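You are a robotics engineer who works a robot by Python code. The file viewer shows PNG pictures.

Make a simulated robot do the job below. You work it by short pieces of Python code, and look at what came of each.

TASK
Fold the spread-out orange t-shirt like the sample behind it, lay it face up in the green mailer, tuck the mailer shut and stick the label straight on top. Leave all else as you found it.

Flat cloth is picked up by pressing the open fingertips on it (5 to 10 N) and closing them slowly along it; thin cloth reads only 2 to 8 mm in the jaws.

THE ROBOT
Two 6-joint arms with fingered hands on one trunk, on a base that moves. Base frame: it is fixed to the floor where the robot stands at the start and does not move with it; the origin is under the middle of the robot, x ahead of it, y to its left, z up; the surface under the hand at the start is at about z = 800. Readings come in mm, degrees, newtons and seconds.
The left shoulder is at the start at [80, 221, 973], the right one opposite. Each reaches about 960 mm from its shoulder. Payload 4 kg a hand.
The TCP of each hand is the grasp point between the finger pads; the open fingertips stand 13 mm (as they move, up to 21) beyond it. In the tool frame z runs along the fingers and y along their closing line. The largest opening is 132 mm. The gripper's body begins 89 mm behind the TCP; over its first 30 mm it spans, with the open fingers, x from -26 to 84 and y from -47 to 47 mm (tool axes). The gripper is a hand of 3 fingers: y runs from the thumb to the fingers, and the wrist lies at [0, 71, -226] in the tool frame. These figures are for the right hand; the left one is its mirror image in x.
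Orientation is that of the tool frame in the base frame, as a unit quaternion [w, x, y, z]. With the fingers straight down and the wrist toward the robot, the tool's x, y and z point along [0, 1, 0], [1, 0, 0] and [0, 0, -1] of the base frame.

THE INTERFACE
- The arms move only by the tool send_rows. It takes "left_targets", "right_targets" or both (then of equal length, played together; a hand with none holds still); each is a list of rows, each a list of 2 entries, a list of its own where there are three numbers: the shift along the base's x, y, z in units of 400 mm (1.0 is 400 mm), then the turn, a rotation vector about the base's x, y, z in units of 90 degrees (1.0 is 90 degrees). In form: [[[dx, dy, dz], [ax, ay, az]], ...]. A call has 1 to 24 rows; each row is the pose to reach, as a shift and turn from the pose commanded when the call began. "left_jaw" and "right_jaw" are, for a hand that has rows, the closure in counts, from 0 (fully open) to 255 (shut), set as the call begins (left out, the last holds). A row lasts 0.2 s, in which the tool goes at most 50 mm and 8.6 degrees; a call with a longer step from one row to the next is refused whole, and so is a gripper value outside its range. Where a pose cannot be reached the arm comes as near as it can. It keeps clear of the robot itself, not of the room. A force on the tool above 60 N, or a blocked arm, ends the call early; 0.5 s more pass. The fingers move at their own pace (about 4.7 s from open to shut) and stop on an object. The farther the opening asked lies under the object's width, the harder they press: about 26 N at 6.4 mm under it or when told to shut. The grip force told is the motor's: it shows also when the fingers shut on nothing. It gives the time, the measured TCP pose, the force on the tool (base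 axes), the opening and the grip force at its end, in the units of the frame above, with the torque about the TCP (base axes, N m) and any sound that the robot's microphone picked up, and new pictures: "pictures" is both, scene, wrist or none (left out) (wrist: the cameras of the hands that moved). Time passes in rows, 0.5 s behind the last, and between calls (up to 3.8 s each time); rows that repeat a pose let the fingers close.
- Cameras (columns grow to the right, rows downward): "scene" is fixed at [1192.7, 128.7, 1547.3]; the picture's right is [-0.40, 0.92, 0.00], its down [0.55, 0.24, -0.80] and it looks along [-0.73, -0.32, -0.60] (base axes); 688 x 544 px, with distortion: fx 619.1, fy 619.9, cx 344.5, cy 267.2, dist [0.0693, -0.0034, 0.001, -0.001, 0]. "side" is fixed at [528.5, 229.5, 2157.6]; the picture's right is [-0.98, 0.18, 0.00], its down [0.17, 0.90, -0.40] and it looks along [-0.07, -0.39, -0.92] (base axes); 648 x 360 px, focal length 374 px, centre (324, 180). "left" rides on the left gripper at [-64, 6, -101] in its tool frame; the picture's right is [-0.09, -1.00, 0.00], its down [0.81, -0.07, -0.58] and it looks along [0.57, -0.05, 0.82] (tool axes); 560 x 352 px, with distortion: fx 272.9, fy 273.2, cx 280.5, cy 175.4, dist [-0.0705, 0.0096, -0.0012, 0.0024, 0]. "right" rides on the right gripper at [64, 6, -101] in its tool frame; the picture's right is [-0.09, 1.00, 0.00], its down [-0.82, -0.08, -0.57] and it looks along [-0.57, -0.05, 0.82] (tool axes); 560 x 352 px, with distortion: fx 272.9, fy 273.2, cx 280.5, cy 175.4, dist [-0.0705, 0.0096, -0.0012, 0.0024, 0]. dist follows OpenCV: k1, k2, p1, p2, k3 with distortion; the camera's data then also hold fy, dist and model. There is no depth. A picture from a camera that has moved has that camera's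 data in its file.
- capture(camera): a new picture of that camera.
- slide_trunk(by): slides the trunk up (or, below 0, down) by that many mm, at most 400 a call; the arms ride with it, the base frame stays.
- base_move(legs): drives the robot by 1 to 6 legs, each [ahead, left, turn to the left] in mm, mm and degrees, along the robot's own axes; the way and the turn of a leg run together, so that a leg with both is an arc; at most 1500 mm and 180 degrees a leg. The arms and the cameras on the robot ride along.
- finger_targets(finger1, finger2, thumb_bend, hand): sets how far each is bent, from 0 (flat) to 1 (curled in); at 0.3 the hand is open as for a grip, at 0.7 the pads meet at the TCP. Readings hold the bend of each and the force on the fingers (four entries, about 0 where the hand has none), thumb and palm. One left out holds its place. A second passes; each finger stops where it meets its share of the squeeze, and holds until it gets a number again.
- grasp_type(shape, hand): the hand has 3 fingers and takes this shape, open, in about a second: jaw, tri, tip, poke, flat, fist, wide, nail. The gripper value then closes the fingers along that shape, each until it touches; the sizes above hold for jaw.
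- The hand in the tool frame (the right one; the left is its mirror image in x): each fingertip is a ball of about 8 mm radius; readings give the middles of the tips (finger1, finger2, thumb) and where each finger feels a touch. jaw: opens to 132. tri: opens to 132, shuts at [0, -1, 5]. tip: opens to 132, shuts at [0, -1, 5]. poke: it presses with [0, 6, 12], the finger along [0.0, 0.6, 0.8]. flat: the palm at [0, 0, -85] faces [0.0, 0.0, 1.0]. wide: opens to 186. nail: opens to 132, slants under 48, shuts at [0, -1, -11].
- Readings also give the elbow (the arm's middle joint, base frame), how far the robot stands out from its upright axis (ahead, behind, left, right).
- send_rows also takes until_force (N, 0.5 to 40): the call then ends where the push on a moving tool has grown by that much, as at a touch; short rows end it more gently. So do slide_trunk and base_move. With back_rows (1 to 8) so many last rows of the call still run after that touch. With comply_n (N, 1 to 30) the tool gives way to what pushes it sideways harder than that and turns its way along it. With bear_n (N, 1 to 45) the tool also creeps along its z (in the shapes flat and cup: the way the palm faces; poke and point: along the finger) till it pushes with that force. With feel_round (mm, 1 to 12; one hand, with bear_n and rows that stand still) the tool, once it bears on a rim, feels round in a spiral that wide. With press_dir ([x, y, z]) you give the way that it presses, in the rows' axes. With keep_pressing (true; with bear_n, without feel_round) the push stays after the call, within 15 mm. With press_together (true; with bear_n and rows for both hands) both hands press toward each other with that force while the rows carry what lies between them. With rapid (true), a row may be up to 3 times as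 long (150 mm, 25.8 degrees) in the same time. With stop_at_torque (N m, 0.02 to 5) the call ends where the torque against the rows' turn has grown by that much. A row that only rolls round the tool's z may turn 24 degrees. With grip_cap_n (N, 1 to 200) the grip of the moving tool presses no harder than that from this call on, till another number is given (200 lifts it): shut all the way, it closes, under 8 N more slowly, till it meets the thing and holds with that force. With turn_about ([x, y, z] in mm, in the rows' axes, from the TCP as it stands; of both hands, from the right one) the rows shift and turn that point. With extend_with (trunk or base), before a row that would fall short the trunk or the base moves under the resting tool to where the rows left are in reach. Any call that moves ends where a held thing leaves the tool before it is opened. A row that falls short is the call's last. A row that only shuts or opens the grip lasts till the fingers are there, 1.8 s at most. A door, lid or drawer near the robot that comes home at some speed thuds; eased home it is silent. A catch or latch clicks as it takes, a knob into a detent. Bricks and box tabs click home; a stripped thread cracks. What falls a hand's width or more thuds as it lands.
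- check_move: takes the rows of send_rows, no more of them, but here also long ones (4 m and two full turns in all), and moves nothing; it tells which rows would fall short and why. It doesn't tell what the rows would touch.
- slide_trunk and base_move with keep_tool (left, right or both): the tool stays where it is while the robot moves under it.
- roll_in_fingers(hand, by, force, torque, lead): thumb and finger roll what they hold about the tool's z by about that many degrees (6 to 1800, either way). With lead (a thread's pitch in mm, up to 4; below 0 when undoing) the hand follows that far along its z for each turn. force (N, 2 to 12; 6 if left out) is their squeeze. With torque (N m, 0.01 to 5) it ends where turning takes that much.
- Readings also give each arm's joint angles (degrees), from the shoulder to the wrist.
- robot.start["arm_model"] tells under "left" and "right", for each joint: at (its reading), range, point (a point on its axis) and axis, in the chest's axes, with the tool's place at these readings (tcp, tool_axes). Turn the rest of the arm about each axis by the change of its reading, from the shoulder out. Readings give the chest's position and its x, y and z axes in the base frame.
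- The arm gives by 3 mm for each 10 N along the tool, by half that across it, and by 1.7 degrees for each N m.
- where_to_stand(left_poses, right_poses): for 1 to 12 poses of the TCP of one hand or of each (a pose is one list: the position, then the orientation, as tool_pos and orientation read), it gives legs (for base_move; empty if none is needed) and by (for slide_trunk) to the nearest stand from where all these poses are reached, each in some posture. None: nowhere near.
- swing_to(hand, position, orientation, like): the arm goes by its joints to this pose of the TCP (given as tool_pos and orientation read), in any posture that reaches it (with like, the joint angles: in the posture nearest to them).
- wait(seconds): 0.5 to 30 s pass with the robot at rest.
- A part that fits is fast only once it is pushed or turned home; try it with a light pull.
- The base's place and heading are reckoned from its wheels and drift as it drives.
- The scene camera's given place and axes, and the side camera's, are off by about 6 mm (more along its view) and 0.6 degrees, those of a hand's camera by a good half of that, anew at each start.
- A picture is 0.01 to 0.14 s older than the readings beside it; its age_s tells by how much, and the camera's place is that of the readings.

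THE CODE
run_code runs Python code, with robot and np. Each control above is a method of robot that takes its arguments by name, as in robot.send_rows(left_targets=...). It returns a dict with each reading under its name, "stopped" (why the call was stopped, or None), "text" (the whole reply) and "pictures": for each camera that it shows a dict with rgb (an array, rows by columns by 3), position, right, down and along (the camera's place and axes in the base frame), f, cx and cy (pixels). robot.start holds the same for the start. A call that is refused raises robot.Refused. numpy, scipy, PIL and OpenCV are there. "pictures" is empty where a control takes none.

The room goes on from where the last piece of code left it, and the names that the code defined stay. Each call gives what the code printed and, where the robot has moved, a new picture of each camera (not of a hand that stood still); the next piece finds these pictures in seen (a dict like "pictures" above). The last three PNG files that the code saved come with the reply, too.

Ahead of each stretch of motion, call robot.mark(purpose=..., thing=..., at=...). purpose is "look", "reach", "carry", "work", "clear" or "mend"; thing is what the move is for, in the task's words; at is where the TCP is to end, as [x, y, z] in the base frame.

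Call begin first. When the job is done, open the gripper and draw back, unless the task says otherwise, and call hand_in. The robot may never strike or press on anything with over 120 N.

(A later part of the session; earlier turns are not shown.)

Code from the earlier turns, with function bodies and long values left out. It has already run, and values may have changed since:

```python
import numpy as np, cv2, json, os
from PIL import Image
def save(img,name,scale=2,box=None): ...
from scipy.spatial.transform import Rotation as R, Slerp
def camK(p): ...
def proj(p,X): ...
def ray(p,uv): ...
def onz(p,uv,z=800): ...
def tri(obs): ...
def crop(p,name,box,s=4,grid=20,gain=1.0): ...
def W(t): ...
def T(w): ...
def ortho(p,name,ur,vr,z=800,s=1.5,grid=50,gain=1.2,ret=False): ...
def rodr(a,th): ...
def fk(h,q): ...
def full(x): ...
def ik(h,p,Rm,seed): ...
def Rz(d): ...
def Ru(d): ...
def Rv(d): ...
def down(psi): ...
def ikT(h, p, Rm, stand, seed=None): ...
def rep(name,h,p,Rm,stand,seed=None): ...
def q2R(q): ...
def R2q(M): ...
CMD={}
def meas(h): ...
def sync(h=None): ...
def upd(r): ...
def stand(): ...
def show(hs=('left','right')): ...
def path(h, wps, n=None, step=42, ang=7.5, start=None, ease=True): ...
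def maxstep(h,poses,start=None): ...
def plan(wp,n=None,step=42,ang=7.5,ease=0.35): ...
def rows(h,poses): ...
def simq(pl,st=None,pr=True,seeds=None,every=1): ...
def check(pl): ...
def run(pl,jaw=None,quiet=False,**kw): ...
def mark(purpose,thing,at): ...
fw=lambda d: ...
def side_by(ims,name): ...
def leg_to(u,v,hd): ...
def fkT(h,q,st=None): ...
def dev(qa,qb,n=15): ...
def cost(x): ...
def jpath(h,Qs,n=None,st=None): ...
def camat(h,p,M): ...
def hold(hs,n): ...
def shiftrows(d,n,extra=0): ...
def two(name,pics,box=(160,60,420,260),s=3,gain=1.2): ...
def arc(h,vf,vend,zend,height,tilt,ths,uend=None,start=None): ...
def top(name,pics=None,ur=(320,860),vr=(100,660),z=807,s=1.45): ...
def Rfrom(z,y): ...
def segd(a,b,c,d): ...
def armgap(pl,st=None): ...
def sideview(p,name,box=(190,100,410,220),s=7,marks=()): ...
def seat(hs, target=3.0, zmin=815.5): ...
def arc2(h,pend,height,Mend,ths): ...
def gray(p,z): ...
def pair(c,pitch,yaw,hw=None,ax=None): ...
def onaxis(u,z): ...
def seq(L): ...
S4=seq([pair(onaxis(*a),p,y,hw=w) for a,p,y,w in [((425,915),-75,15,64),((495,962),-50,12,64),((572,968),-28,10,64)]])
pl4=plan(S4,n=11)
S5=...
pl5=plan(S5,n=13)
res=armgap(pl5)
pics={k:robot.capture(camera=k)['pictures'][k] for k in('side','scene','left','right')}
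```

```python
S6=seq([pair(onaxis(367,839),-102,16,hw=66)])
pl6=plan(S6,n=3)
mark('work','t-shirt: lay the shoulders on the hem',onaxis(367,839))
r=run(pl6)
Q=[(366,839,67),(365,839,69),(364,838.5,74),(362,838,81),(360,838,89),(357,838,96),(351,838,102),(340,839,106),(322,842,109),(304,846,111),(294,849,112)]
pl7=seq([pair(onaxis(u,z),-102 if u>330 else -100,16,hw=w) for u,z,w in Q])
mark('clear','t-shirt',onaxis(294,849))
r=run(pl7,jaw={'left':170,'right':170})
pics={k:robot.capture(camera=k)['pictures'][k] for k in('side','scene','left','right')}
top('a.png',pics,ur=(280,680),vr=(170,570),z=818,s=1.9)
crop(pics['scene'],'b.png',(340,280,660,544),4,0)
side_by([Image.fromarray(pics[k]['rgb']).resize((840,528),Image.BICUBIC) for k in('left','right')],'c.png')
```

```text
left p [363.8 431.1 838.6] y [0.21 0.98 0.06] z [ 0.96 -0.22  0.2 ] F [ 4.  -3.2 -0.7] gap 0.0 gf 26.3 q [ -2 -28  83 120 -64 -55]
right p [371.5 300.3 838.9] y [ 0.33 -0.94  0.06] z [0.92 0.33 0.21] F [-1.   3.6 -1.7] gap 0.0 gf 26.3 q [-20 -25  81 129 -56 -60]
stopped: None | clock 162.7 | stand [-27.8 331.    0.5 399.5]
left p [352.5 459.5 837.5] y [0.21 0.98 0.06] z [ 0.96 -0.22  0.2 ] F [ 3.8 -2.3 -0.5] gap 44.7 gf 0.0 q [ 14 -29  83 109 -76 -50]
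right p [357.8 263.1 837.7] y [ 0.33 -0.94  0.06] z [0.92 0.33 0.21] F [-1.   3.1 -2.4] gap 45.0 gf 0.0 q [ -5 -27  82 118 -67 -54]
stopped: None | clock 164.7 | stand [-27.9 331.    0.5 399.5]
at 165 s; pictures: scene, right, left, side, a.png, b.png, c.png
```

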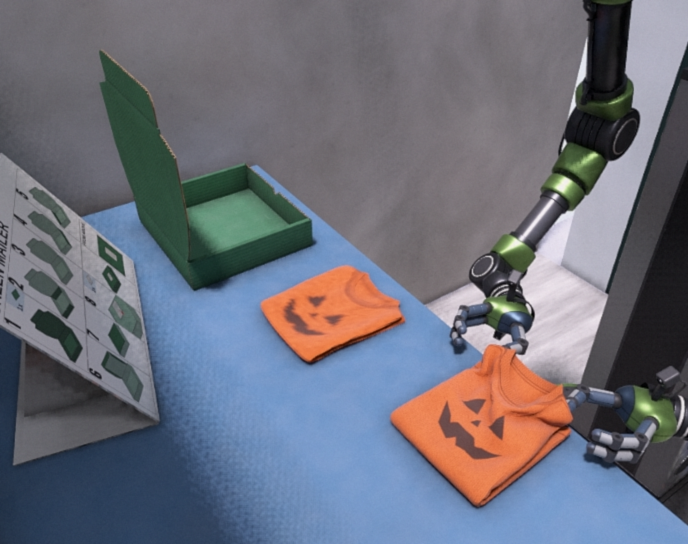

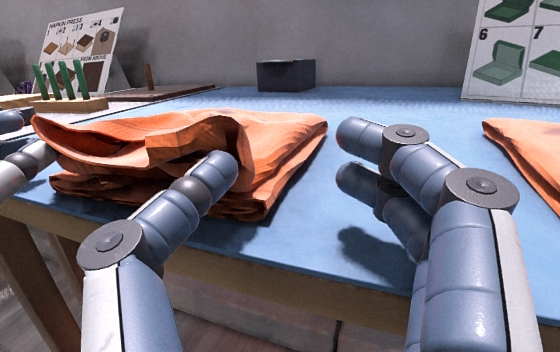

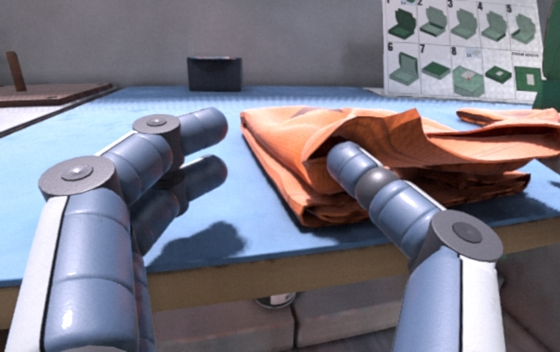

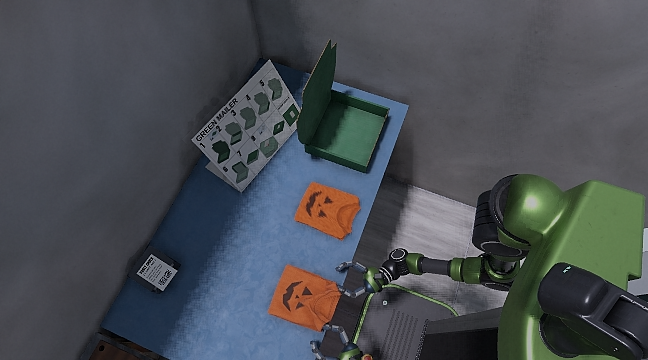

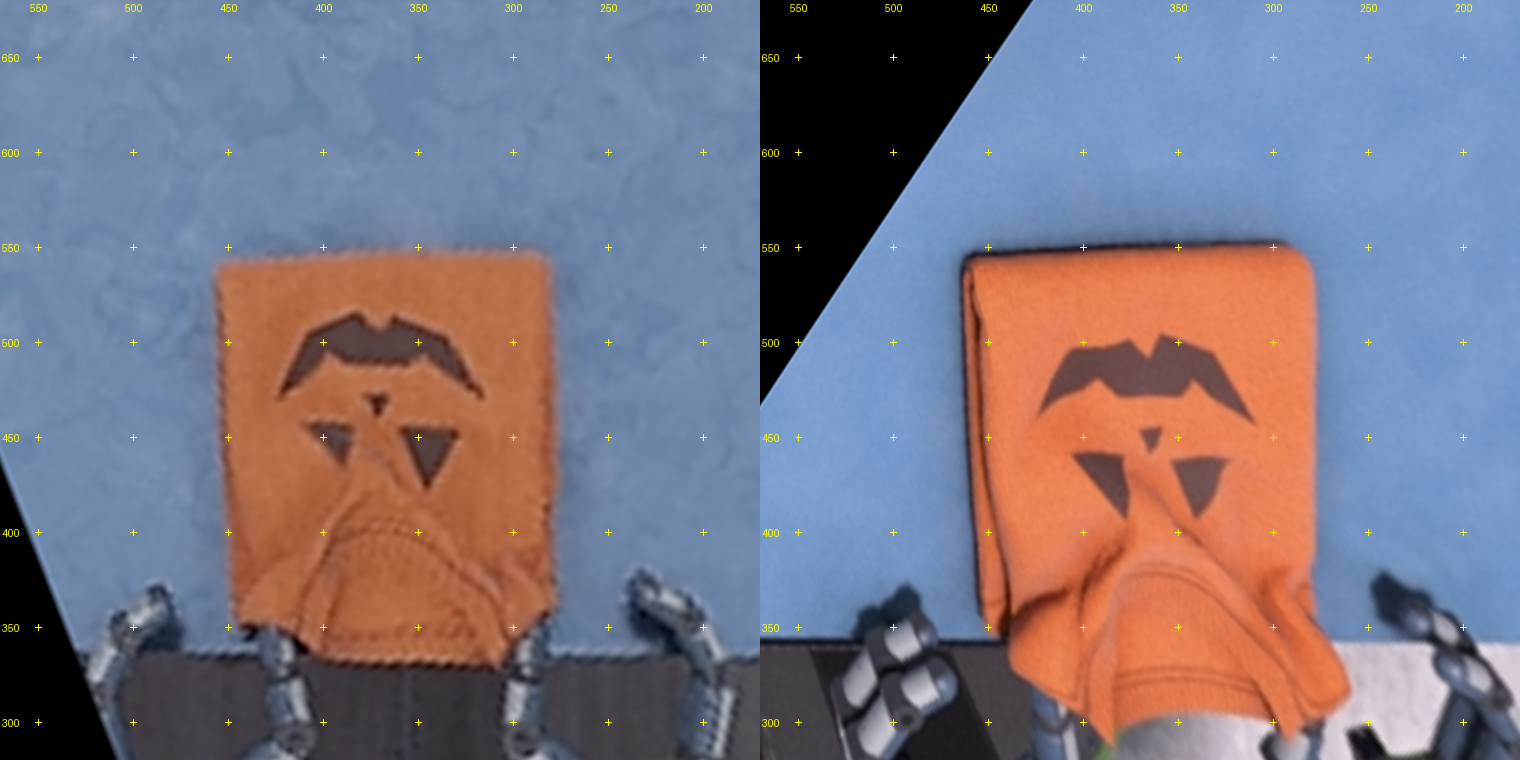

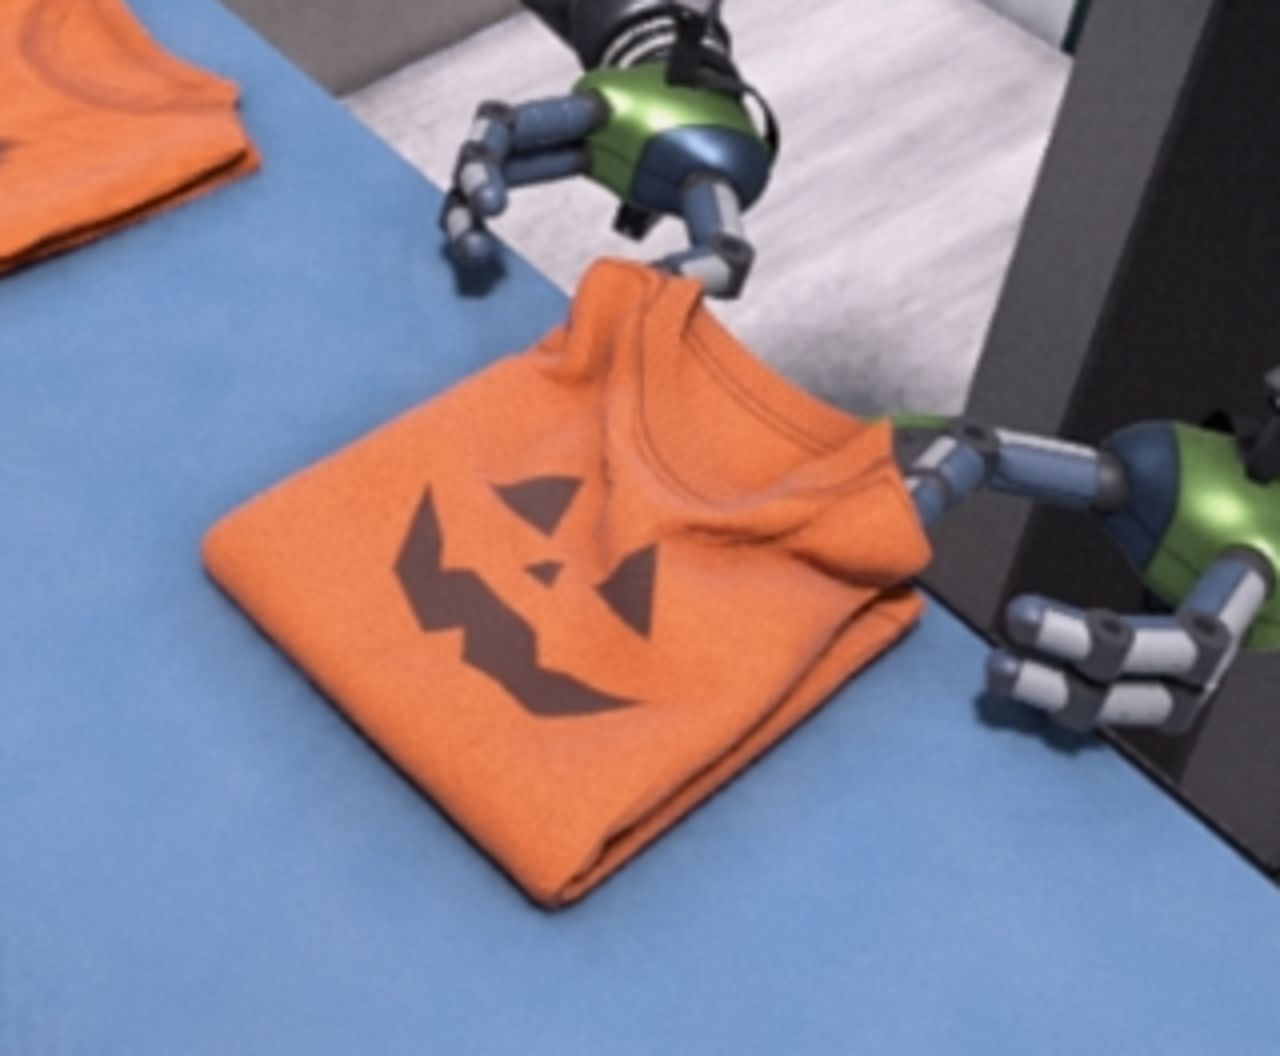

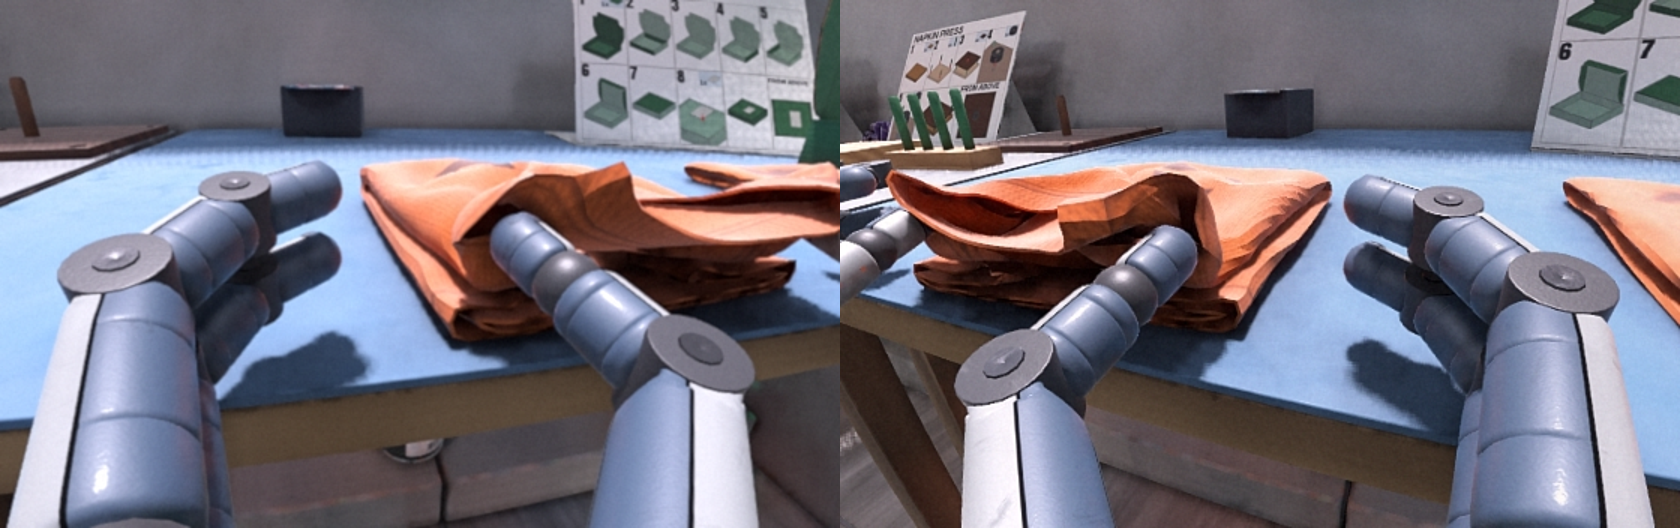

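```python
sync()
_run=run
def run(pl,jaw=None,quiet=False,**kw):
    n=len(next(iter(pl.values()))); k=int(np.ceil(n/24)); cuts=np.linspace(0,n,k+1).round().astype(int)
    for a,b in zip(cuts[:-1],cuts[1:]):
        args={h+'_targets':rows(h,v[a:b]) for h,v in pl.items()}
        if jaw and a==0: args.update({h+'_jaw':int(j) for h,j in jaw.items()})
        r=upd(robot.send_rows(**args,**kw))
        for h,v in pl.items(): CMD[h]=v[b-1]
        short=[l for l in r['text'].split('\n') if 'out of reach' in l or 'sound' in l.lower() or 'heard' in l.lower() or 'left the' in l]
        if short: print('!!',short)
        bad=any('out of reach' in l for l in short)
        if r['stopped'] or bad or any(x in kw for x in('bear_n','comply_n')):
            for h in pl: sync(h)
        if r['stopped'] or bad: break
    if not quiet: show(tuple(pl))
    return r
def MC(s,pitch,conv=22,ax=0): return Rz(ax)@Rv(-pitch)@Ru(-s*conv)@down(0)
def pairC(c,pitch,hw=58,conv=22,ax=0,off=(0,0,0)):
    # off: tool-frame point that is put at the place
    return {h:(np.array(c,float)+Rz(ax)@[0,s*hw,0]-MC(s,pitch,conv,ax)@np.array(off,float),MC(s,pitch,conv,ax)) for h,s in(('left',1),('right',-1))}
print(MC(1,30).round(2)); print(CMD['left'][1].round(2))
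for su in(-90,-130):
    st=(su,331,0.5,399.5)
    L=[pairC((400,364,860),30,off=(0,45,5),ax=3),pairC((400,364,824),30,off=(0,45,5),ax=3),pairC((342,361,824),30,off=(0,45,5),ax=3),pairC((322,360,826),55,off=(0,45,5),ax=3),pairC((318,360,808),75,ax=3),pairC((400,360,930),55,ax=3),pairC((470,360,1060),45,ax=3)]
    print('stand',su)
    res=simq(seq(L),st,seeds={'left':full([0,-10,100,20,-70,0]),'right':full([-10,-10,100,20,-70,0])})
```

```text
[[ 0.19  0.87  0.46]
 [ 0.93  0.   -0.37]
 [-0.32  0.5  -0.8 ]]
[[ 0.21  0.21  0.96]
 [ 0.02  0.98 -0.22]
 [-0.98  0.06  0.2 ]]
stand -90
l 0 [356 422 842] q [  -9   -8  115   21 -114    6] e0 m1 elb [-27 555 996] wr [ 308  504 1058]
l 1 [356 422 806] q [  -9   -9  109   20 -108    4] e0 m7 elb [-31 555 996] wr [ 308  504 1022]
l 2 [298 419 806] q [ -12  -17  117   20 -106    6] e0 m9 elb [ -87  567 1003] wr [ 250  501 1022]
l 3 [289 418 792] q [-19 -31 117  12 -68   3] e0 m30 elb [-166  605 1032] wr [154 496 970]
l 4 [315 418 808] q [-24 -33 111   2 -42   6] e0 m33 elb [-173  622 1038] wr [127 493 930]
l 5 [397 418 930] q [-12 -13 128  13 -98   2] e0 m17 elb [-57 562 998] wr [ 262  495 1108]
l 6 [ 467  418 1060] q [  -9    6  128   20 -115    9] e43 m0 elb [  62  541 1004] wr [ 332  501 1214]
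r 0 [362 302 842] q [ -17   -4  111   21 -113    9] e0 m2 elb [  0 114 996] wr [ 323  215 1058]
r 1 [362 302 806] q [ -17   -5  106   20 -107    7] e0 m8 elb [ -4 112 996] wr [ 323  215 1022]
r 2 [304 299 806] q [ -20  -14  114   20 -106    9] e0 m9 elb [-57  93 999] wr [ 265  212 1022]
r 3 [296 299 792] q [-28 -27 115  10 -69   7] e0 m32 elb [-130   45 1021] wr [169 207 970]
r 4 [321 302 808] q [-32 -29 109  -1 -44  11] e0 m37 elb [-136   29 1027] wr [142 208 930]
r 5 [403 302 930] q [-19  -9 124  13 -98   4] e0 m17 elb [-31 103 996] wr [ 277  211 1108]
r 6 [ 473  302 1060] q [ -14    9  124   20 -115    9] e41 m0 elb [  84  135 1008] wr [ 350  206 1216]
stand -130
l 0 [356 422 842] q [  -8   -2  108   20 -114    5] e0 m1 elb [-28 549 997] wr [ 308  504 1058]
l 1 [356 422 806] q [  -8   -3  103   20 -108    3] e0 m7 elb [-32 550 996] wr [ 308  504 1022]
l 2 [298 419 806] q [ -10  -11  112   20 -108    5] e0 m7 elb [-88 559 997] wr [ 250  501 1022]
l 3 [289 418 792] q [-16 -25 114  13 -71   0] e0 m33 elb [-174  586 1017] wr [154 496 970]
l 4 [315 418 808] q [-19 -28 108   6 -45  -1] e0 m38 elb [-187  598 1023] wr [127 493 930]
l 5 [397 418 930] q [-11  -7 122  14 -99   1] e0 m16 elb [-58 554 996] wr [ 262  495 1108]
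l 6 [ 467  418 1060] q [  -8   12  121   20 -115    8] e39 m0 elb [  62  537 1014] wr [ 336  500 1218]
r 0 [362 302 842] q [ -15    1  105   21 -113    7] e0 m2 elb [ -3 123 999] wr [ 323  215 1058]
r 1 [362 302 806] q [ -15    1   99   20 -107    5] e0 m8 elb [ -8 122 998] wr [ 323  215 1022]
r 2 [304 299 806] q [ -17   -8  108   20 -107    7] e0 m8 elb [-62 107 996] wr [ 265  212 1022]
r 3 [296 299 792] q [-23 -22 111  12 -72   3] e0 m36 elb [-143   69 1010] wr [169 207 970]
r 4 [321 302 808] q [-27 -24 106   4 -46   3] e0 m41 elb [-155   56 1015] wr [142 208 930]
r 5 [403 302 930] q [-17  -4 119  13 -99   2] e0 m16 elb [-34 115 996] wr [ 277  211 1108]
r 6 [ 473  302 1060] q [ -13   15  117   20 -115    7] e37 m0 elb [  82  142 1021] wr [ 354  207 1221]
at 165 s; pictures: none, as the robot has not moved
```

```python
sd={'left':full([0,-10,100,20,-70,0]),'right':full([-10,-10,100,20,-70,0])}
for st in((-95,331,0.5,540),(-95,331,0.5,600)):
    L=[pairC((400,364,860),30,off=(0,45,5),ax=3),pairC((342,361,824),30,off=(0,45,5),ax=3),pairC((318,360,808),75,ax=3),pairC((400,360,930),65,ax=3),pairC((470,360,1080),60,ax=3)]
    print('stand',st)
    res=simq(seq(L),st,seeds=sd)
for st in((-20,-200,0,540),(-20,-200,0,600)):
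    L=[pairC((545,-304,1080),60),pairC((610,-304,990),50),pairC((540,-304,930),35),pairC((470,-304,860),20),pairC((470,-304,920),30)]
    print('stand',st)
    res=simq(seq(L),st,seeds=sd)
```

```text
stand (-95, 331, 0.5, 540)
l 0 [356 422 842] q [ -9  -7  90  19 -92  -2] e0 m23 elb [ -23  553 1136] wr [ 308  504 1058]
l 1 [298 419 806] q [-11 -14  90  19 -84  -2] e0 m31 elb [ -68  562 1140] wr [ 250  501 1022]
l 2 [315 418 808] q [-23 -22  79   6 -20   1] e0 m44 elb [-117  594 1152] wr [127 493 930]
l 3 [397 418 930] q [-14 -18 104  11 -60  -5] e0 m43 elb [ -96  571 1145] wr [ 233  494 1083]
l 4 [ 467  418 1080] q [-10  -4 119  12 -94  -1] e0 m21 elb [  -5  550 1136] wr [ 317  495 1246]
r 0 [362 302 842] q [-17  -3  86  19 -91   0] e0 m24 elb [   3  116 1137] wr [ 323  215 1058]
r 1 [304 299 806] q [-20 -10  87  20 -84   1] e0 m31 elb [ -40  101 1137] wr [ 265  212 1022]
r 2 [321 302 808] q [-32 -19  76   0 -21  10] e0 m47 elb [ -86   65 1146] wr [142 208 930]
r 3 [403 302 930] q [-20 -15 101  11 -60  -3] e0 m46 elb [ -70   90 1141] wr [ 248  209 1082]
r 4 [ 473  302 1080] q [-16  -1 115  12 -94  -1] e0 m21 elb [  18  120 1138] wr [ 332  210 1246]
stand (-95, 331, 0.5, 600)
l 0 [356 422 842] q [ -9  -4  76  19 -82  -6] e0 m33 elb [  -4  550 1196] wr [ 308  504 1058]
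l 1 [298 419 806] q [-11  -9  75  20 -74  -6] e0 m41 elb [ -41  557 1197] wr [ 250  501 1022]
l 2 [315 418 808] q [-23 -15  59  14  -9  -7] e0 m51 elb [ -70  575 1200] wr [127 493 930]
l 3 [397 418 930] q [-14 -16  92  13 -50  -8] e0 m50 elb [ -81  567 1202] wr [ 233  494 1083]
l 4 [ 467  418 1080] q [-10  -6 110  12 -84  -3] e0 m31 elb [ -19  553 1196] wr [ 317  495 1246]
r 0 [362 302 842] q [-17   0  72  19 -80  -3] e0 m35 elb [  23  122 1198] wr [ 323  215 1058]
r 1 [304 299 806] q [-20  -6  72  20 -74  -3] e0 m41 elb [ -14  111 1196] wr [ 265  212 1022]
r 2 [321 302 808] q [-32 -11  56   0  -9  10] e0 m54 elb [ -42   93 1198] wr [142 208 930]
r 3 [403 302 930] q [-20 -13  89  12 -51  -6] e0 m53 elb [ -55   95 1199] wr [ 248  209 1082]
r 4 [ 473  302 1080] q [-16  -3 107  12 -84  -3] e0 m31 elb [   4  116 1197] wr [ 332  210 1246]
stand (-20, -200, 0, 540)
l 0 [ 545 -246 1080] q [-28   3 111   7 -91  12] e0 m24 elb [ 111   -6 1141] wr [ 399 -161 1246]
l 1 [ 610 -246  990] q [-23  14  85  12 -86   8] e0 m29 elb [ 178  -29 1159] wr [ 495 -161 1179]
l 2 [ 540 -246  930] q [-24  12  83  18 -94  11] e0 m21 elb [ 163  -24 1154] wr [ 478 -161 1142]
l 3 [ 470 -246  860] q [-24  11  73  24 -97  13] e0 m18 elb [ 158  -23 1152] wr [ 465 -161 1081]
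l 4 [ 470 -246  920] q [-26   4  91  21 -98  16] e0 m17 elb [ 119   -8 1142] wr [ 427 -161 1137]
r 0 [ 545 -362 1080] q [  4  -4 118  18 -98 -16] e0 m17 elb [  74 -422 1137] wr [ 399 -447 1246]
r 1 [ 610 -362  990] q [  3   9  93  17 -94 -17] e0 m21 elb [ 153 -426 1148] wr [ 495 -447 1179]
r 2 [ 540 -362  930] q [   4    6   90   17 -104  -14] e0 m11 elb [ 134 -425 1144] wr [ 478 -447 1142]
r 3 [ 470 -362  860] q [   4    5   81   16 -108  -13] e0 m7 elb [ 127 -425 1142] wr [ 465 -447 1081]
r 4 [ 470 -362  920] q [   4   -2   98   17 -109  -13] e0 m6 elb [  83 -423 1137] wr [ 427 -447 1137]
stand (-20, -200, 0, 600)
l 0 [ 545 -246 1080] q [-28   1 103   7 -81  11] e0 m34 elb [  99    0 1199] wr [ 399 -161 1246]
l 1 [ 610 -246  990] q [-23  14  75  13 -76   5] e0 m39 elb [ 180  -30 1220] wr [ 495 -161 1179]
l 2 [ 540 -246  930] q [-24  13  71  18 -84   8] e0 m31 elb [ 170  -27 1216] wr [ 478 -161 1142]
l 3 [ 470 -246  860] q [-24  14  58  24 -86   8] e0 m29 elb [ 178  -32 1219] wr [ 465 -161 1081]
l 4 [ 470 -246  920] q [-26   5  80  20 -88  13] e0 m27 elb [ 124  -11 1203] wr [ 427 -161 1137]
r 0 [ 545 -362 1080] q [  4  -6 110  18 -88 -19] e0 m27 elb [  60 -421 1196] wr [ 399 -447 1246]
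r 1 [ 610 -362  990] q [  3   9  83  17 -85 -20] e0 m30 elb [ 153 -426 1208] wr [ 495 -447 1179]
r 2 [ 540 -362  930] q [  4   7  79  16 -94 -17] e0 m21 elb [ 140 -426 1205] wr [ 478 -447 1142]
r 3 [ 470 -362  860] q [  4   7  67  15 -98 -16] e0 m17 elb [ 145 -426 1206] wr [ 465 -447 1081]
r 4 [ 470 -362  920] q [  4  -1  87  16 -99 -16] e0 m16 elb [  89 -423 1197] wr [ 427 -447 1137]
at 165 s; pictures: none, as the robot has not moved
```

```python
mark('clear','t-shirt',(285,361,978))
r=upd(robot.base_move(legs=[[-70,0,0]])); sync()
r=upd(robot.slide_trunk(by=140)); sync(); show()
pics={k:robot.capture(camera=k)['pictures'][k] for k in('side','scene','left','right')}
top('a.png',pics,ur=(280,680),vr=(170,570),z=818,s=1.9)
crop(pics['scene'],'b.png',(340,280,660,544),4,0)
side_by([Image.fromarray(pics[k]['rgb']).resize((840,528),Image.BICUBIC) for k in('left','right')],'c.png')
```

```text
left p [285.  460.1 976.2] y [0.21 0.98 0.06] z [ 0.96 -0.21  0.2 ] F [ 3.8 -2.7 -0.7] gap 44.4 gf 0.0 q [ 14 -29  83 109 -76 -51]
right p [290.  263.2 976.2] y [ 0.33 -0.94  0.06] z [0.92 0.34 0.2 ] F [-1.4  2.9 -3. ] gap 45.0 gf 0.1 q [ -5 -28  82 118 -67 -54]
stopped: None | clock 169.1 | stand [-91.  330.4   0.6 539.6]
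at 169 s; pictures: scene, right, left, side, a.png, b.png, c.png
```

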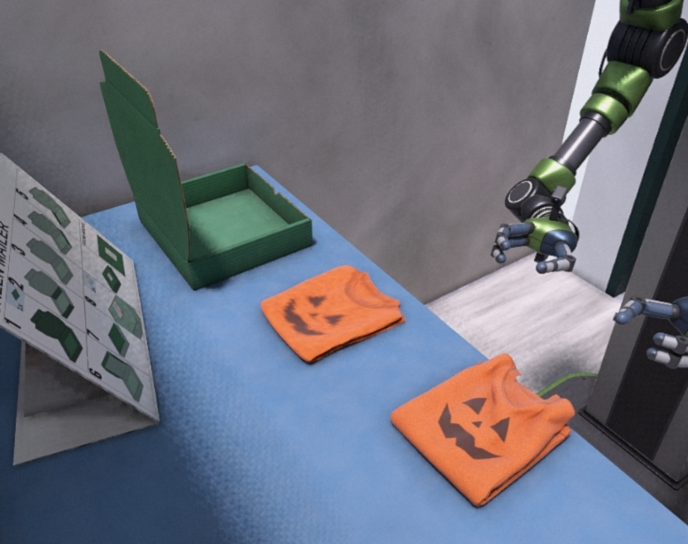

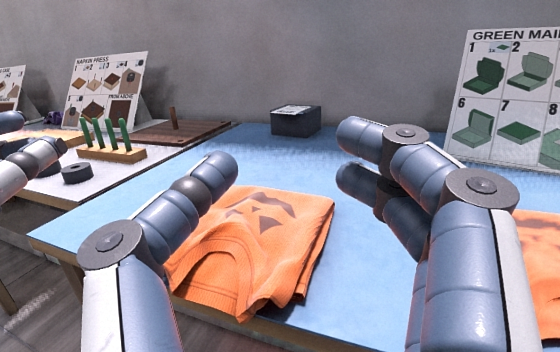

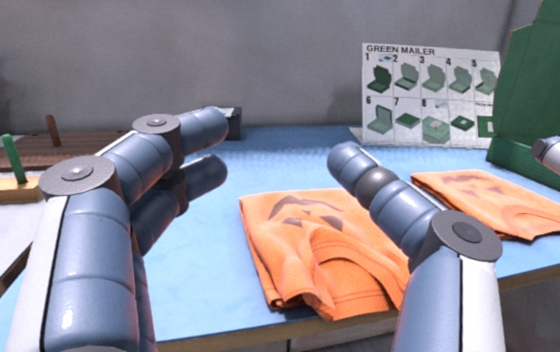

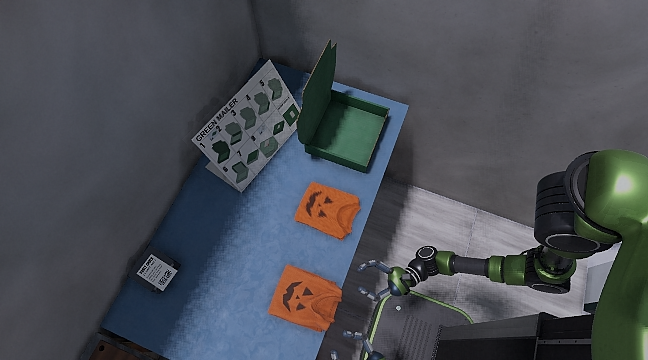

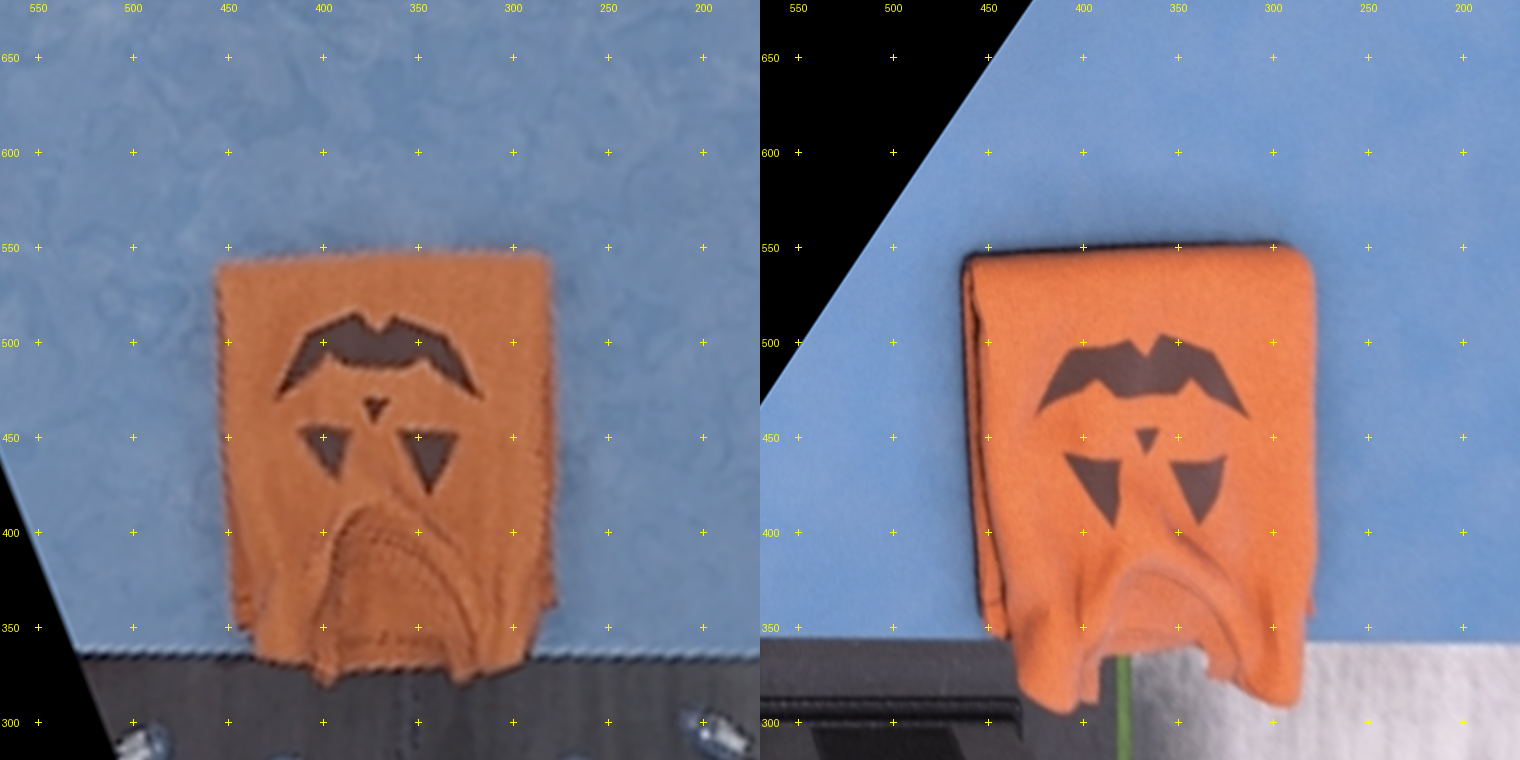

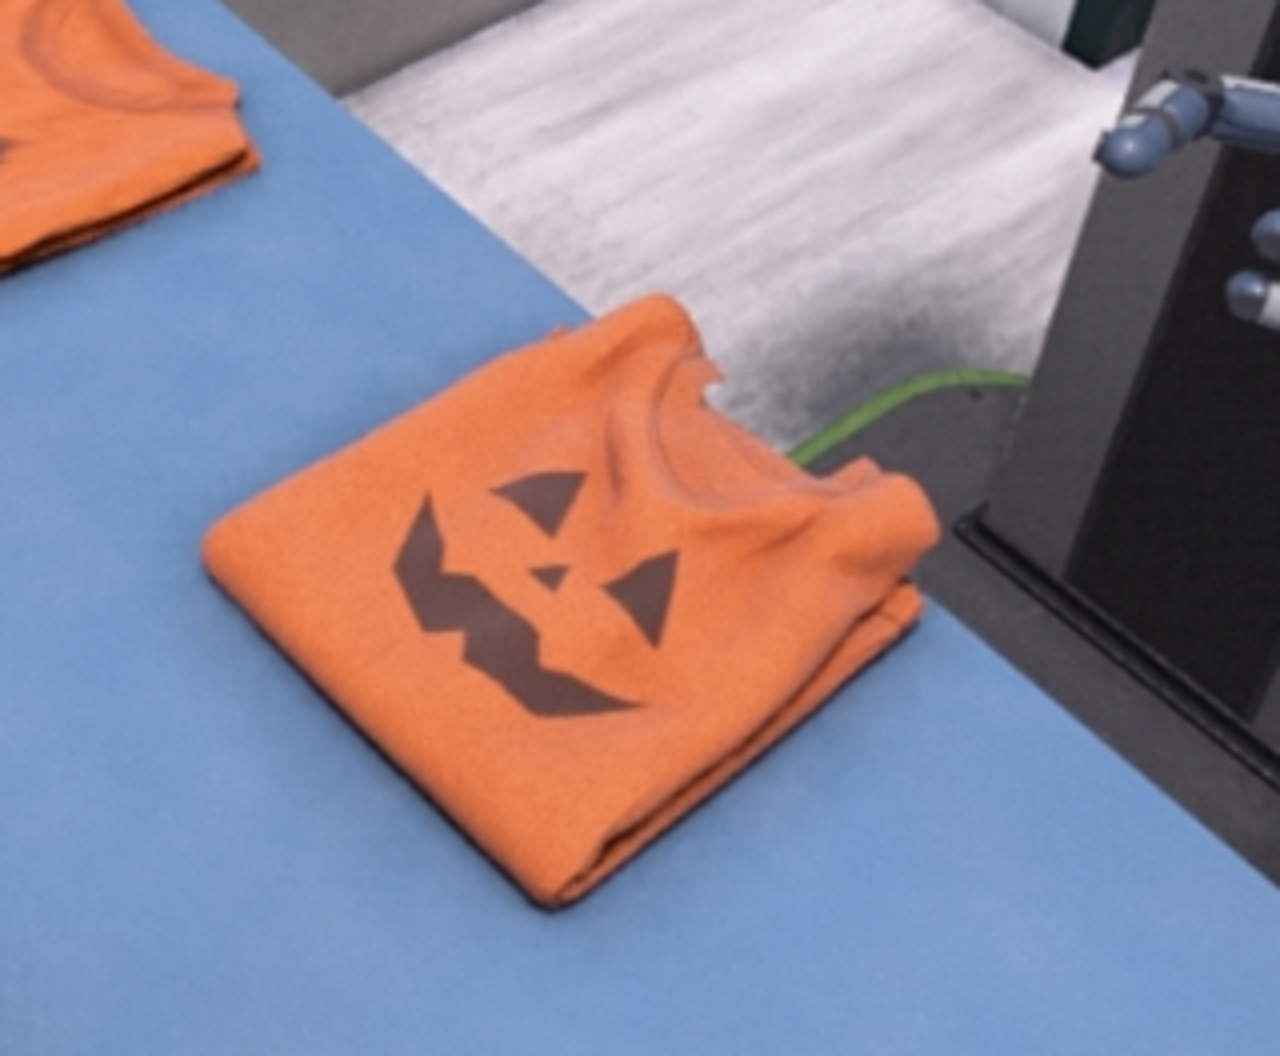

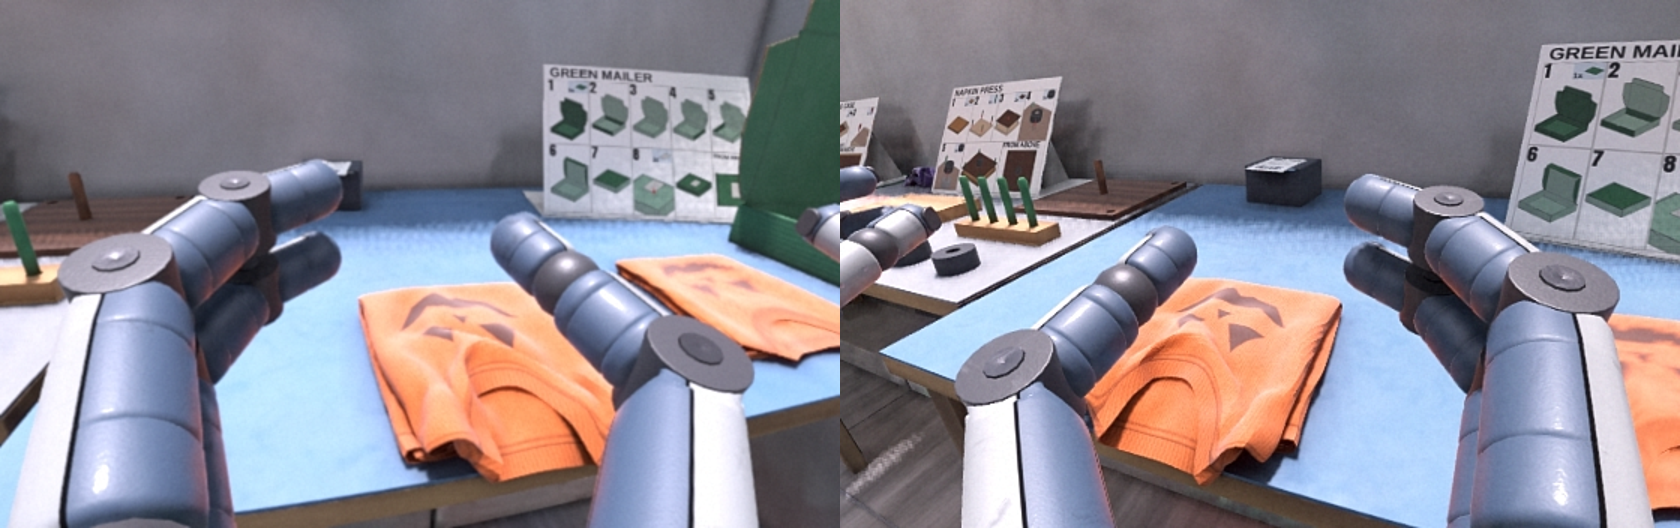

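```python
PF=pics
side_by([ortho(pics[k],None,(290,470),(230,500),802,2.8,20,1.1,True) for k in('left','right')],'a.png')
two('b.png',pics,box=(130,180,430,340),s=2.7)
```

```text
at 169 s; pictures: a.png, b.png
```

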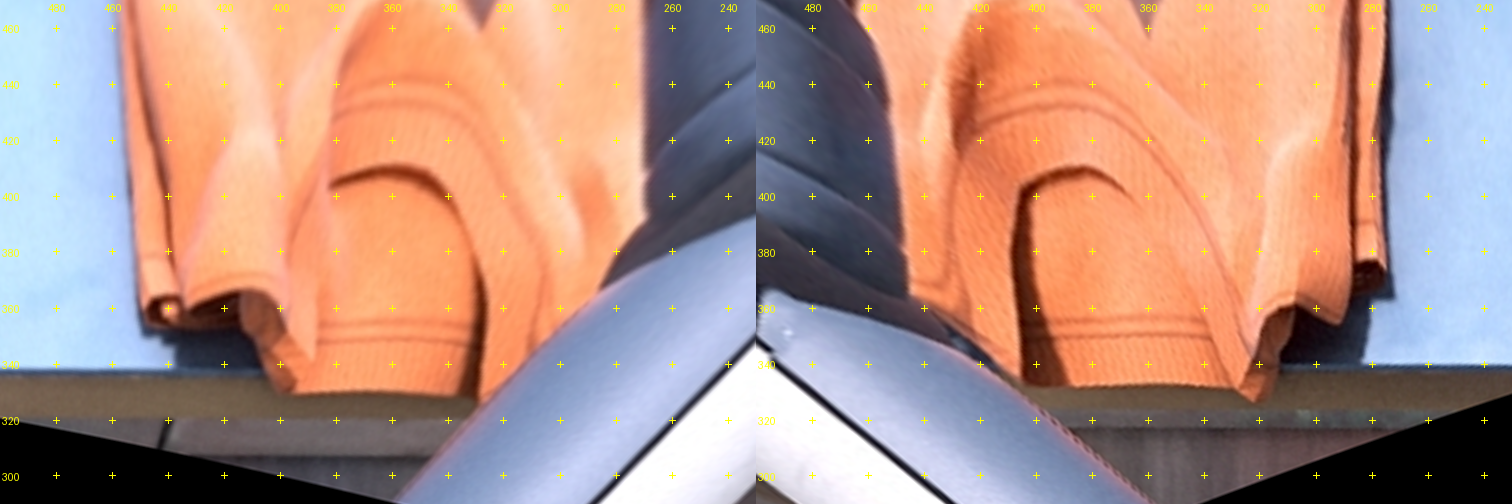

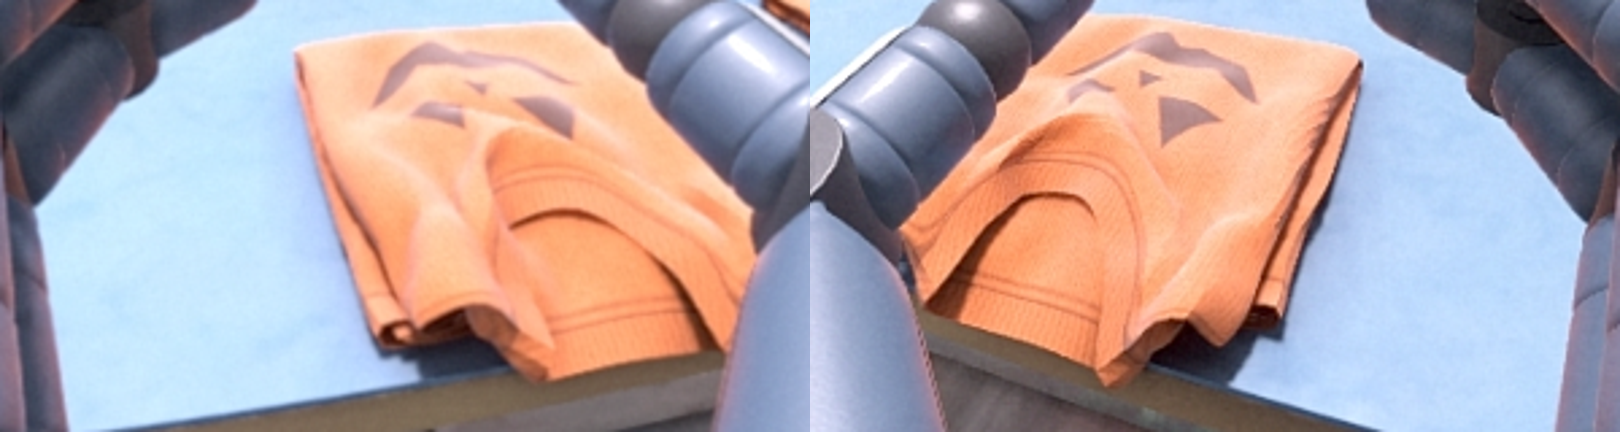

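```python
G=88; offF=(0,G/2+8,5)
pre=pairC((411,364.5,850),28,hw=56,off=offF,ax=4)
mid=pairC((375,364,905),48,hw=72,conv=20,off=offF,ax=4)
plA=plan({h:[pre[h]] for h in pre})
print(len(plA['left']))
res=armgap(plA); _=simq(plA,every=3); check(plA)
for h in plA:
    print(h,[tuple((p+M@[0,-45,4]).round().astype(int)[[0,2]]) for p,M in plA[h]])
```

```text
15
arm gap [125 124 123 121 118 113 108 101  94  86  78  64  49  35  22] {'left': 'err 0 marg 24 low 941', 'right': 'err 0 marg 24 low 941'}
l 0 [288 458 970] q [ 17 -29  85 103 -77 -47] e0 m37 elb [-158  507 1167] wr [ 90 584 941]
l 3 [301 451 945] q [ 20 -28  89  85 -78 -39] e0 m37 elb [-147  503 1163] wr [118 600 966]
l 6 [319 441 910] q [ 14 -24  94  62 -77 -26] e0 m38 elb [-128  522 1154] wr [ 171  600 1004]
l 9 [338 431 871] q [  3 -17  95  40 -81 -12] e0 m34 elb [ -87  547 1143] wr [ 239  569 1036]
l 12 [352 423 843] q [ -5 -10  91  26 -88  -4] e0 m27 elb [ -39  554 1137] wr [ 293  526 1047]
l 14 [359 419 830] q [ -9  -5  87  19 -91  -1] e0 m24 elb [ -11  552 1136] wr [ 317  501 1048]
r 0 [293 265 970] q [ -1 -28  84 111 -67 -50] e0 m38 elb [-150  105 1163] wr [113 115 941]
r 3 [306 272 945] q [  4 -26  88  89 -70 -38] e0 m40 elb [-140  119 1159] wr [145 100 965]
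r 6 [325 281 910] q [  2 -22  93  63 -73 -23] e0 m42 elb [-111  114 1150] wr [ 200  104 1004]
r 9 [345 292 871] q [ -6 -14  92  40 -80 -10] e0 m35 elb [ -60  105 1139] wr [ 266  141 1036]
r 12 [360 300 843] q [-13  -6  87  26 -88  -3] e0 m27 elb [  -8  111 1136] wr [ 315  189 1047]
r 14 [367 303 830] q [-16  -1  82  19 -91  -1] e0 m24 elb [  19  119 1137] wr [ 337  217 1048]
left hand would fall short: row 1, 2, 3, 4, 5, 6, 7, 8, 9, 10, 11, 12, 13, 14, 15 (row 1: the arm would meet the robot's body; short by 7.0 mm and 4.0 degrees; another posture of the arm reaches the last pose; with extend_with the robot looks for a place from which the rows are in reach)
left fingertips at the last pose, as now bent (base frame): [[543.0, 142.0, 845.0], [557.0, 159.0, 837.0], [502.0, 176.0, 813.0]]
right fingertips at the last pose, as now bent (base frame): [[502.0, 62.0, 845.0], [495.0, 41.0, 837.0], [449.0, 77.0, 813.0]]
left [(np.int64(281), np.int64(966)), (np.int64(283), np.int64(956)), (np.int64(285), np.int64(945)), (np.int64(288), np.int64(933)), (np.int64(290), np.int64(919)), (np.int64(294), np.int64(904)), (np.int64(297), np.int64(888)), (np.int64(300), np.int64(873)), (np.int64(304), np.int64(858)), (np.int64(307), np.int64(845)), (np.int64(310), np.int64(834)), (np.int64(314), np.int64(825)), (np.int64(316), np.int64(817)), (np.int64(319), np.int64(811)), (np.int64(321), np.int64(805))]
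right [(np.int64(281), np.int64(966)), (np.int64(283), np.int64(956)), (np.int64(285), np.int64(945)), (np.int64(288), np.int64(933)), (np.int64(291), np.int64(919)), (np.int64(295), np.int64(904)), (np.int64(299), np.int64(888)), (np.int64(303), np.int64(873)), (np.int64(308), np.int64(858)), (np.int64(312), np.int64(845)), (np.int64(316), np.int64(834)), (np.int64(320), np.int64(825)), (np.int64(323), np.int64(817)), (np.int64(326), np.int64(811)), (np.int64(329), np.int64(805))]
at 169 s; pictures: scene, side
```

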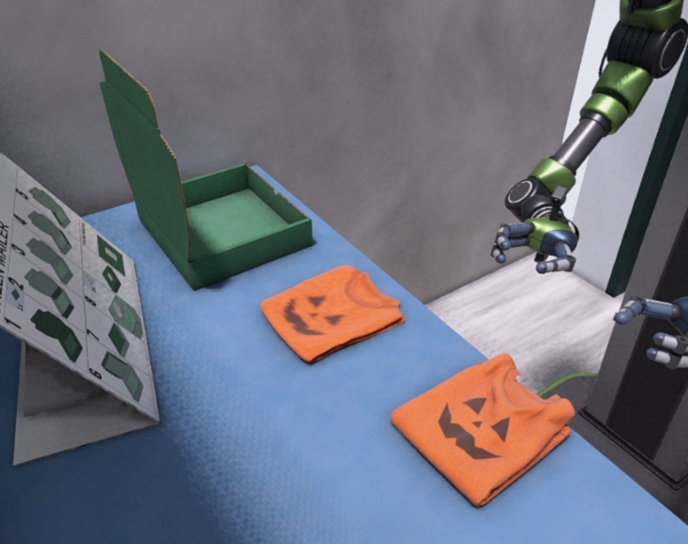

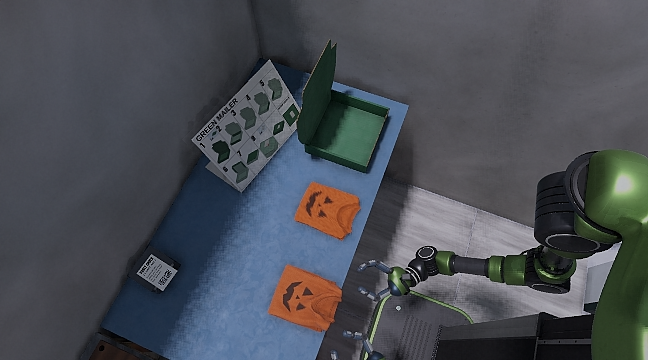

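```python
qe={h:ikT(h,*pre[h],stand(),sd[h])[0] for h in pre}
plA={h:jpath(h,[qe[h]],n=15)[0] for h in pre}
for h in plA: plA[h][-1]=pre[h]
print([round(maxstep(h,plA[h]),2) for h in plA])
res=armgap(plA); check(plA)
for h in plA:
    print(h,'thumb',[(p+M@[0,-52,4]).round().astype(int).tolist() for p,M in plA[h]][::2])
    print(h,'fing',[(p+M@[0,52,4]).round().astype(int).tolist() for p,M in plA[h]][::2])
```

```text
[np.float64(0.8), np.float64(0.82)]
arm gap [ 89  56  26   1 -20 -35 -44 -48 -46 -40 -28 -12   7  18  22] {'left': 'err 0 marg 24 low 939', 'right': 'err 0 marg 24 low 939'}
every row is in reach
left fingertips at the last pose, as now bent (base frame): [[543.0, 142.0, 845.0], [557.0, 159.0, 837.0], [502.0, 176.0, 813.0]]
right fingertips at the last pose, as now bent (base frame): [[502.0, 62.0, 845.0], [495.0, 41.0, 837.0], [449.0, 77.0, 813.0]]
left thumb [[277, 389, 964], [272, 358, 941], [265, 338, 912], [260, 331, 880], [260, 337, 850], [269, 355, 824], [287, 382, 807], [315, 414, 802]]
left fing [[309, 488, 975], [323, 447, 959], [331, 414, 937], [338, 392, 912], [346, 383, 887], [359, 386, 865], [379, 400, 852], [407, 421, 851]]
right thumb [[273, 336, 968], [263, 371, 948], [254, 393, 919], [249, 400, 887], [253, 391, 854], [267, 370, 826], [291, 339, 808], [323, 302, 802]]
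right fing [[318, 243, 978], [326, 290, 967], [330, 328, 947], [335, 352, 922], [344, 361, 895], [360, 354, 871], [383, 336, 855], [414, 308, 851]]
at 169 s; pictures: scene, side
```

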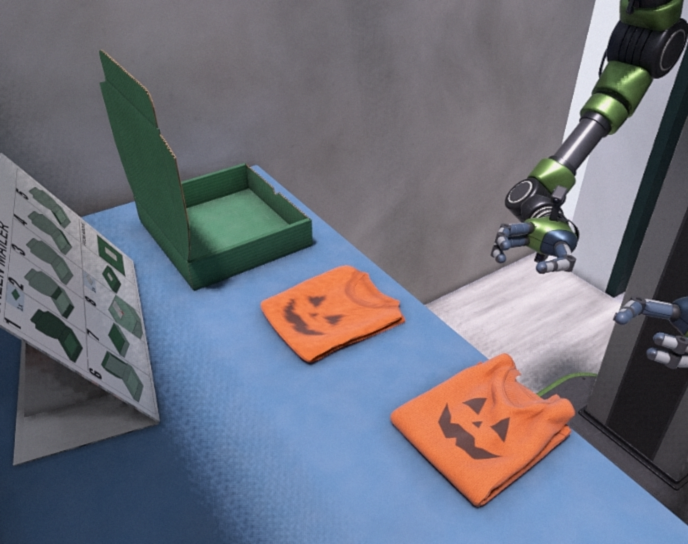

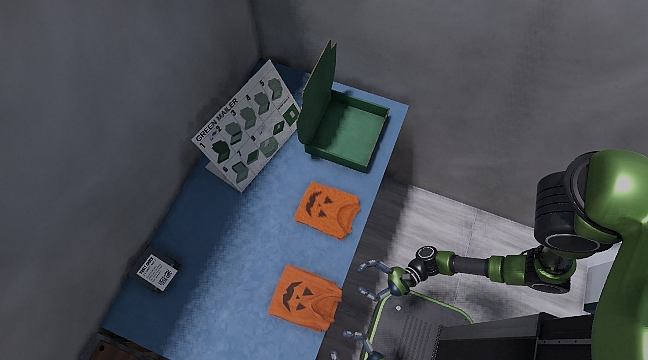

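```python
def midM(h,f,M1): return Slerp([0,1],R.from_matrix([CMD[h][1],M1]))(f).as_matrix()
wp={h:[(np.array([338,363+s*76,945.]),midM(h,0.33,pre[h][1])),(np.array([356,364+s*68,885.]),midM(h,0.7,pre[h][1])),pre[h]] for h,s in(('left',1),('right',-1))}
plA=plan(wp)
print(len(plA['left']))
res=armgap(plA); _=simq(plA,every=3); check(plA)
for h in plA:
    print(h,'thumb',[(p+M@[0,-52,4]).round().astype(int).tolist() for p,M in plA[h]][::2])
```

```text
15
arm gap [121 116 110 104  99  96  93  91  87  82  76  63  48  34  22] {'left': 'err 0 marg 24 low 945', 'right': 'err 0 marg 24 low 944'}
l 0 [294 456 973] q [ 15 -29  85 104 -75 -47] e0 m37 elb [-158  512 1166] wr [ 96 582 945]
l 3 [325 444 958] q [ 14 -26  91  86 -73 -35] e0 m40 elb [-142  518 1159] wr [142 593 979]
l 6 [346 436 927] q [ 11 -22  96  62 -76 -21] e0 m39 elb [-114  532 1150] wr [ 199  595 1022]
l 9 [356 432 882] q [  3 -15  95  40 -83 -10] e0 m32 elb [ -73  548 1140] wr [ 258  570 1047]
l 12 [359 424 847] q [ -5  -9  91  26 -89  -4] e0 m26 elb [ -33  554 1136] wr [ 299  527 1051]
l 14 [359 419 830] q [ -9  -5  87  19 -91  -1] e0 m24 elb [ -11  552 1136] wr [ 317  501 1048]
r 0 [298 267 973] q [ -2 -27  84 111 -66 -49] e0 m39 elb [-148  103 1162] wr [118 117 944]
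r 3 [325 281 958] q [  1 -25  90  89 -67 -35] e0 m41 elb [-131  111 1156] wr [164 109 978]
r 6 [346 291 927] q [  0 -20  95  63 -73 -19] e0 m42 elb [-100  109 1147] wr [ 221  113 1021]
r 9 [357 296 882] q [ -6 -12  93  40 -81  -8] e0 m34 elb [ -52  105 1138] wr [ 278  146 1047]
r 12 [364 301 847] q [-13  -5  87  26 -88  -2] e0 m27 elb [  -5  111 1136] wr [ 319  190 1051]
r 14 [367 303 830] q [-16  -1  82  19 -91  -1] e0 m24 elb [  19  119 1137] wr [ 337  217 1048]
left hand would fall short: row 1, 2, 3, 4, 5, 6, 7, 8, 9, 10, 11, 12, 13, 14, 15 (row 1: the arm would meet the robot's body; short by 8.0 mm and 3.0 degrees; another posture of the arm reaches the last pose; with extend_with the robot looks for a place from which the rows are in reach)
left fingertips at the last pose, as now bent (base frame): [[543.0, 142.0, 845.0], [557.0, 159.0, 837.0], [502.0, 176.0, 813.0]]
right fingertips at the last pose, as now bent (base frame): [[502.0, 62.0, 845.0], [495.0, 41.0, 837.0], [449.0, 77.0, 813.0]]
left thumb [[286, 405, 968], [301, 399, 954], [315, 395, 932], [321, 398, 903], [322, 405, 868], [319, 411, 839], [317, 413, 818], [315, 414, 802]]
right thumb [[283, 317, 968], [297, 323, 954], [310, 328, 932], [315, 325, 903], [317, 318, 868], [319, 311, 839], [321, 306, 818], [323, 302, 802]]
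at 169 s; pictures: scene, side
```

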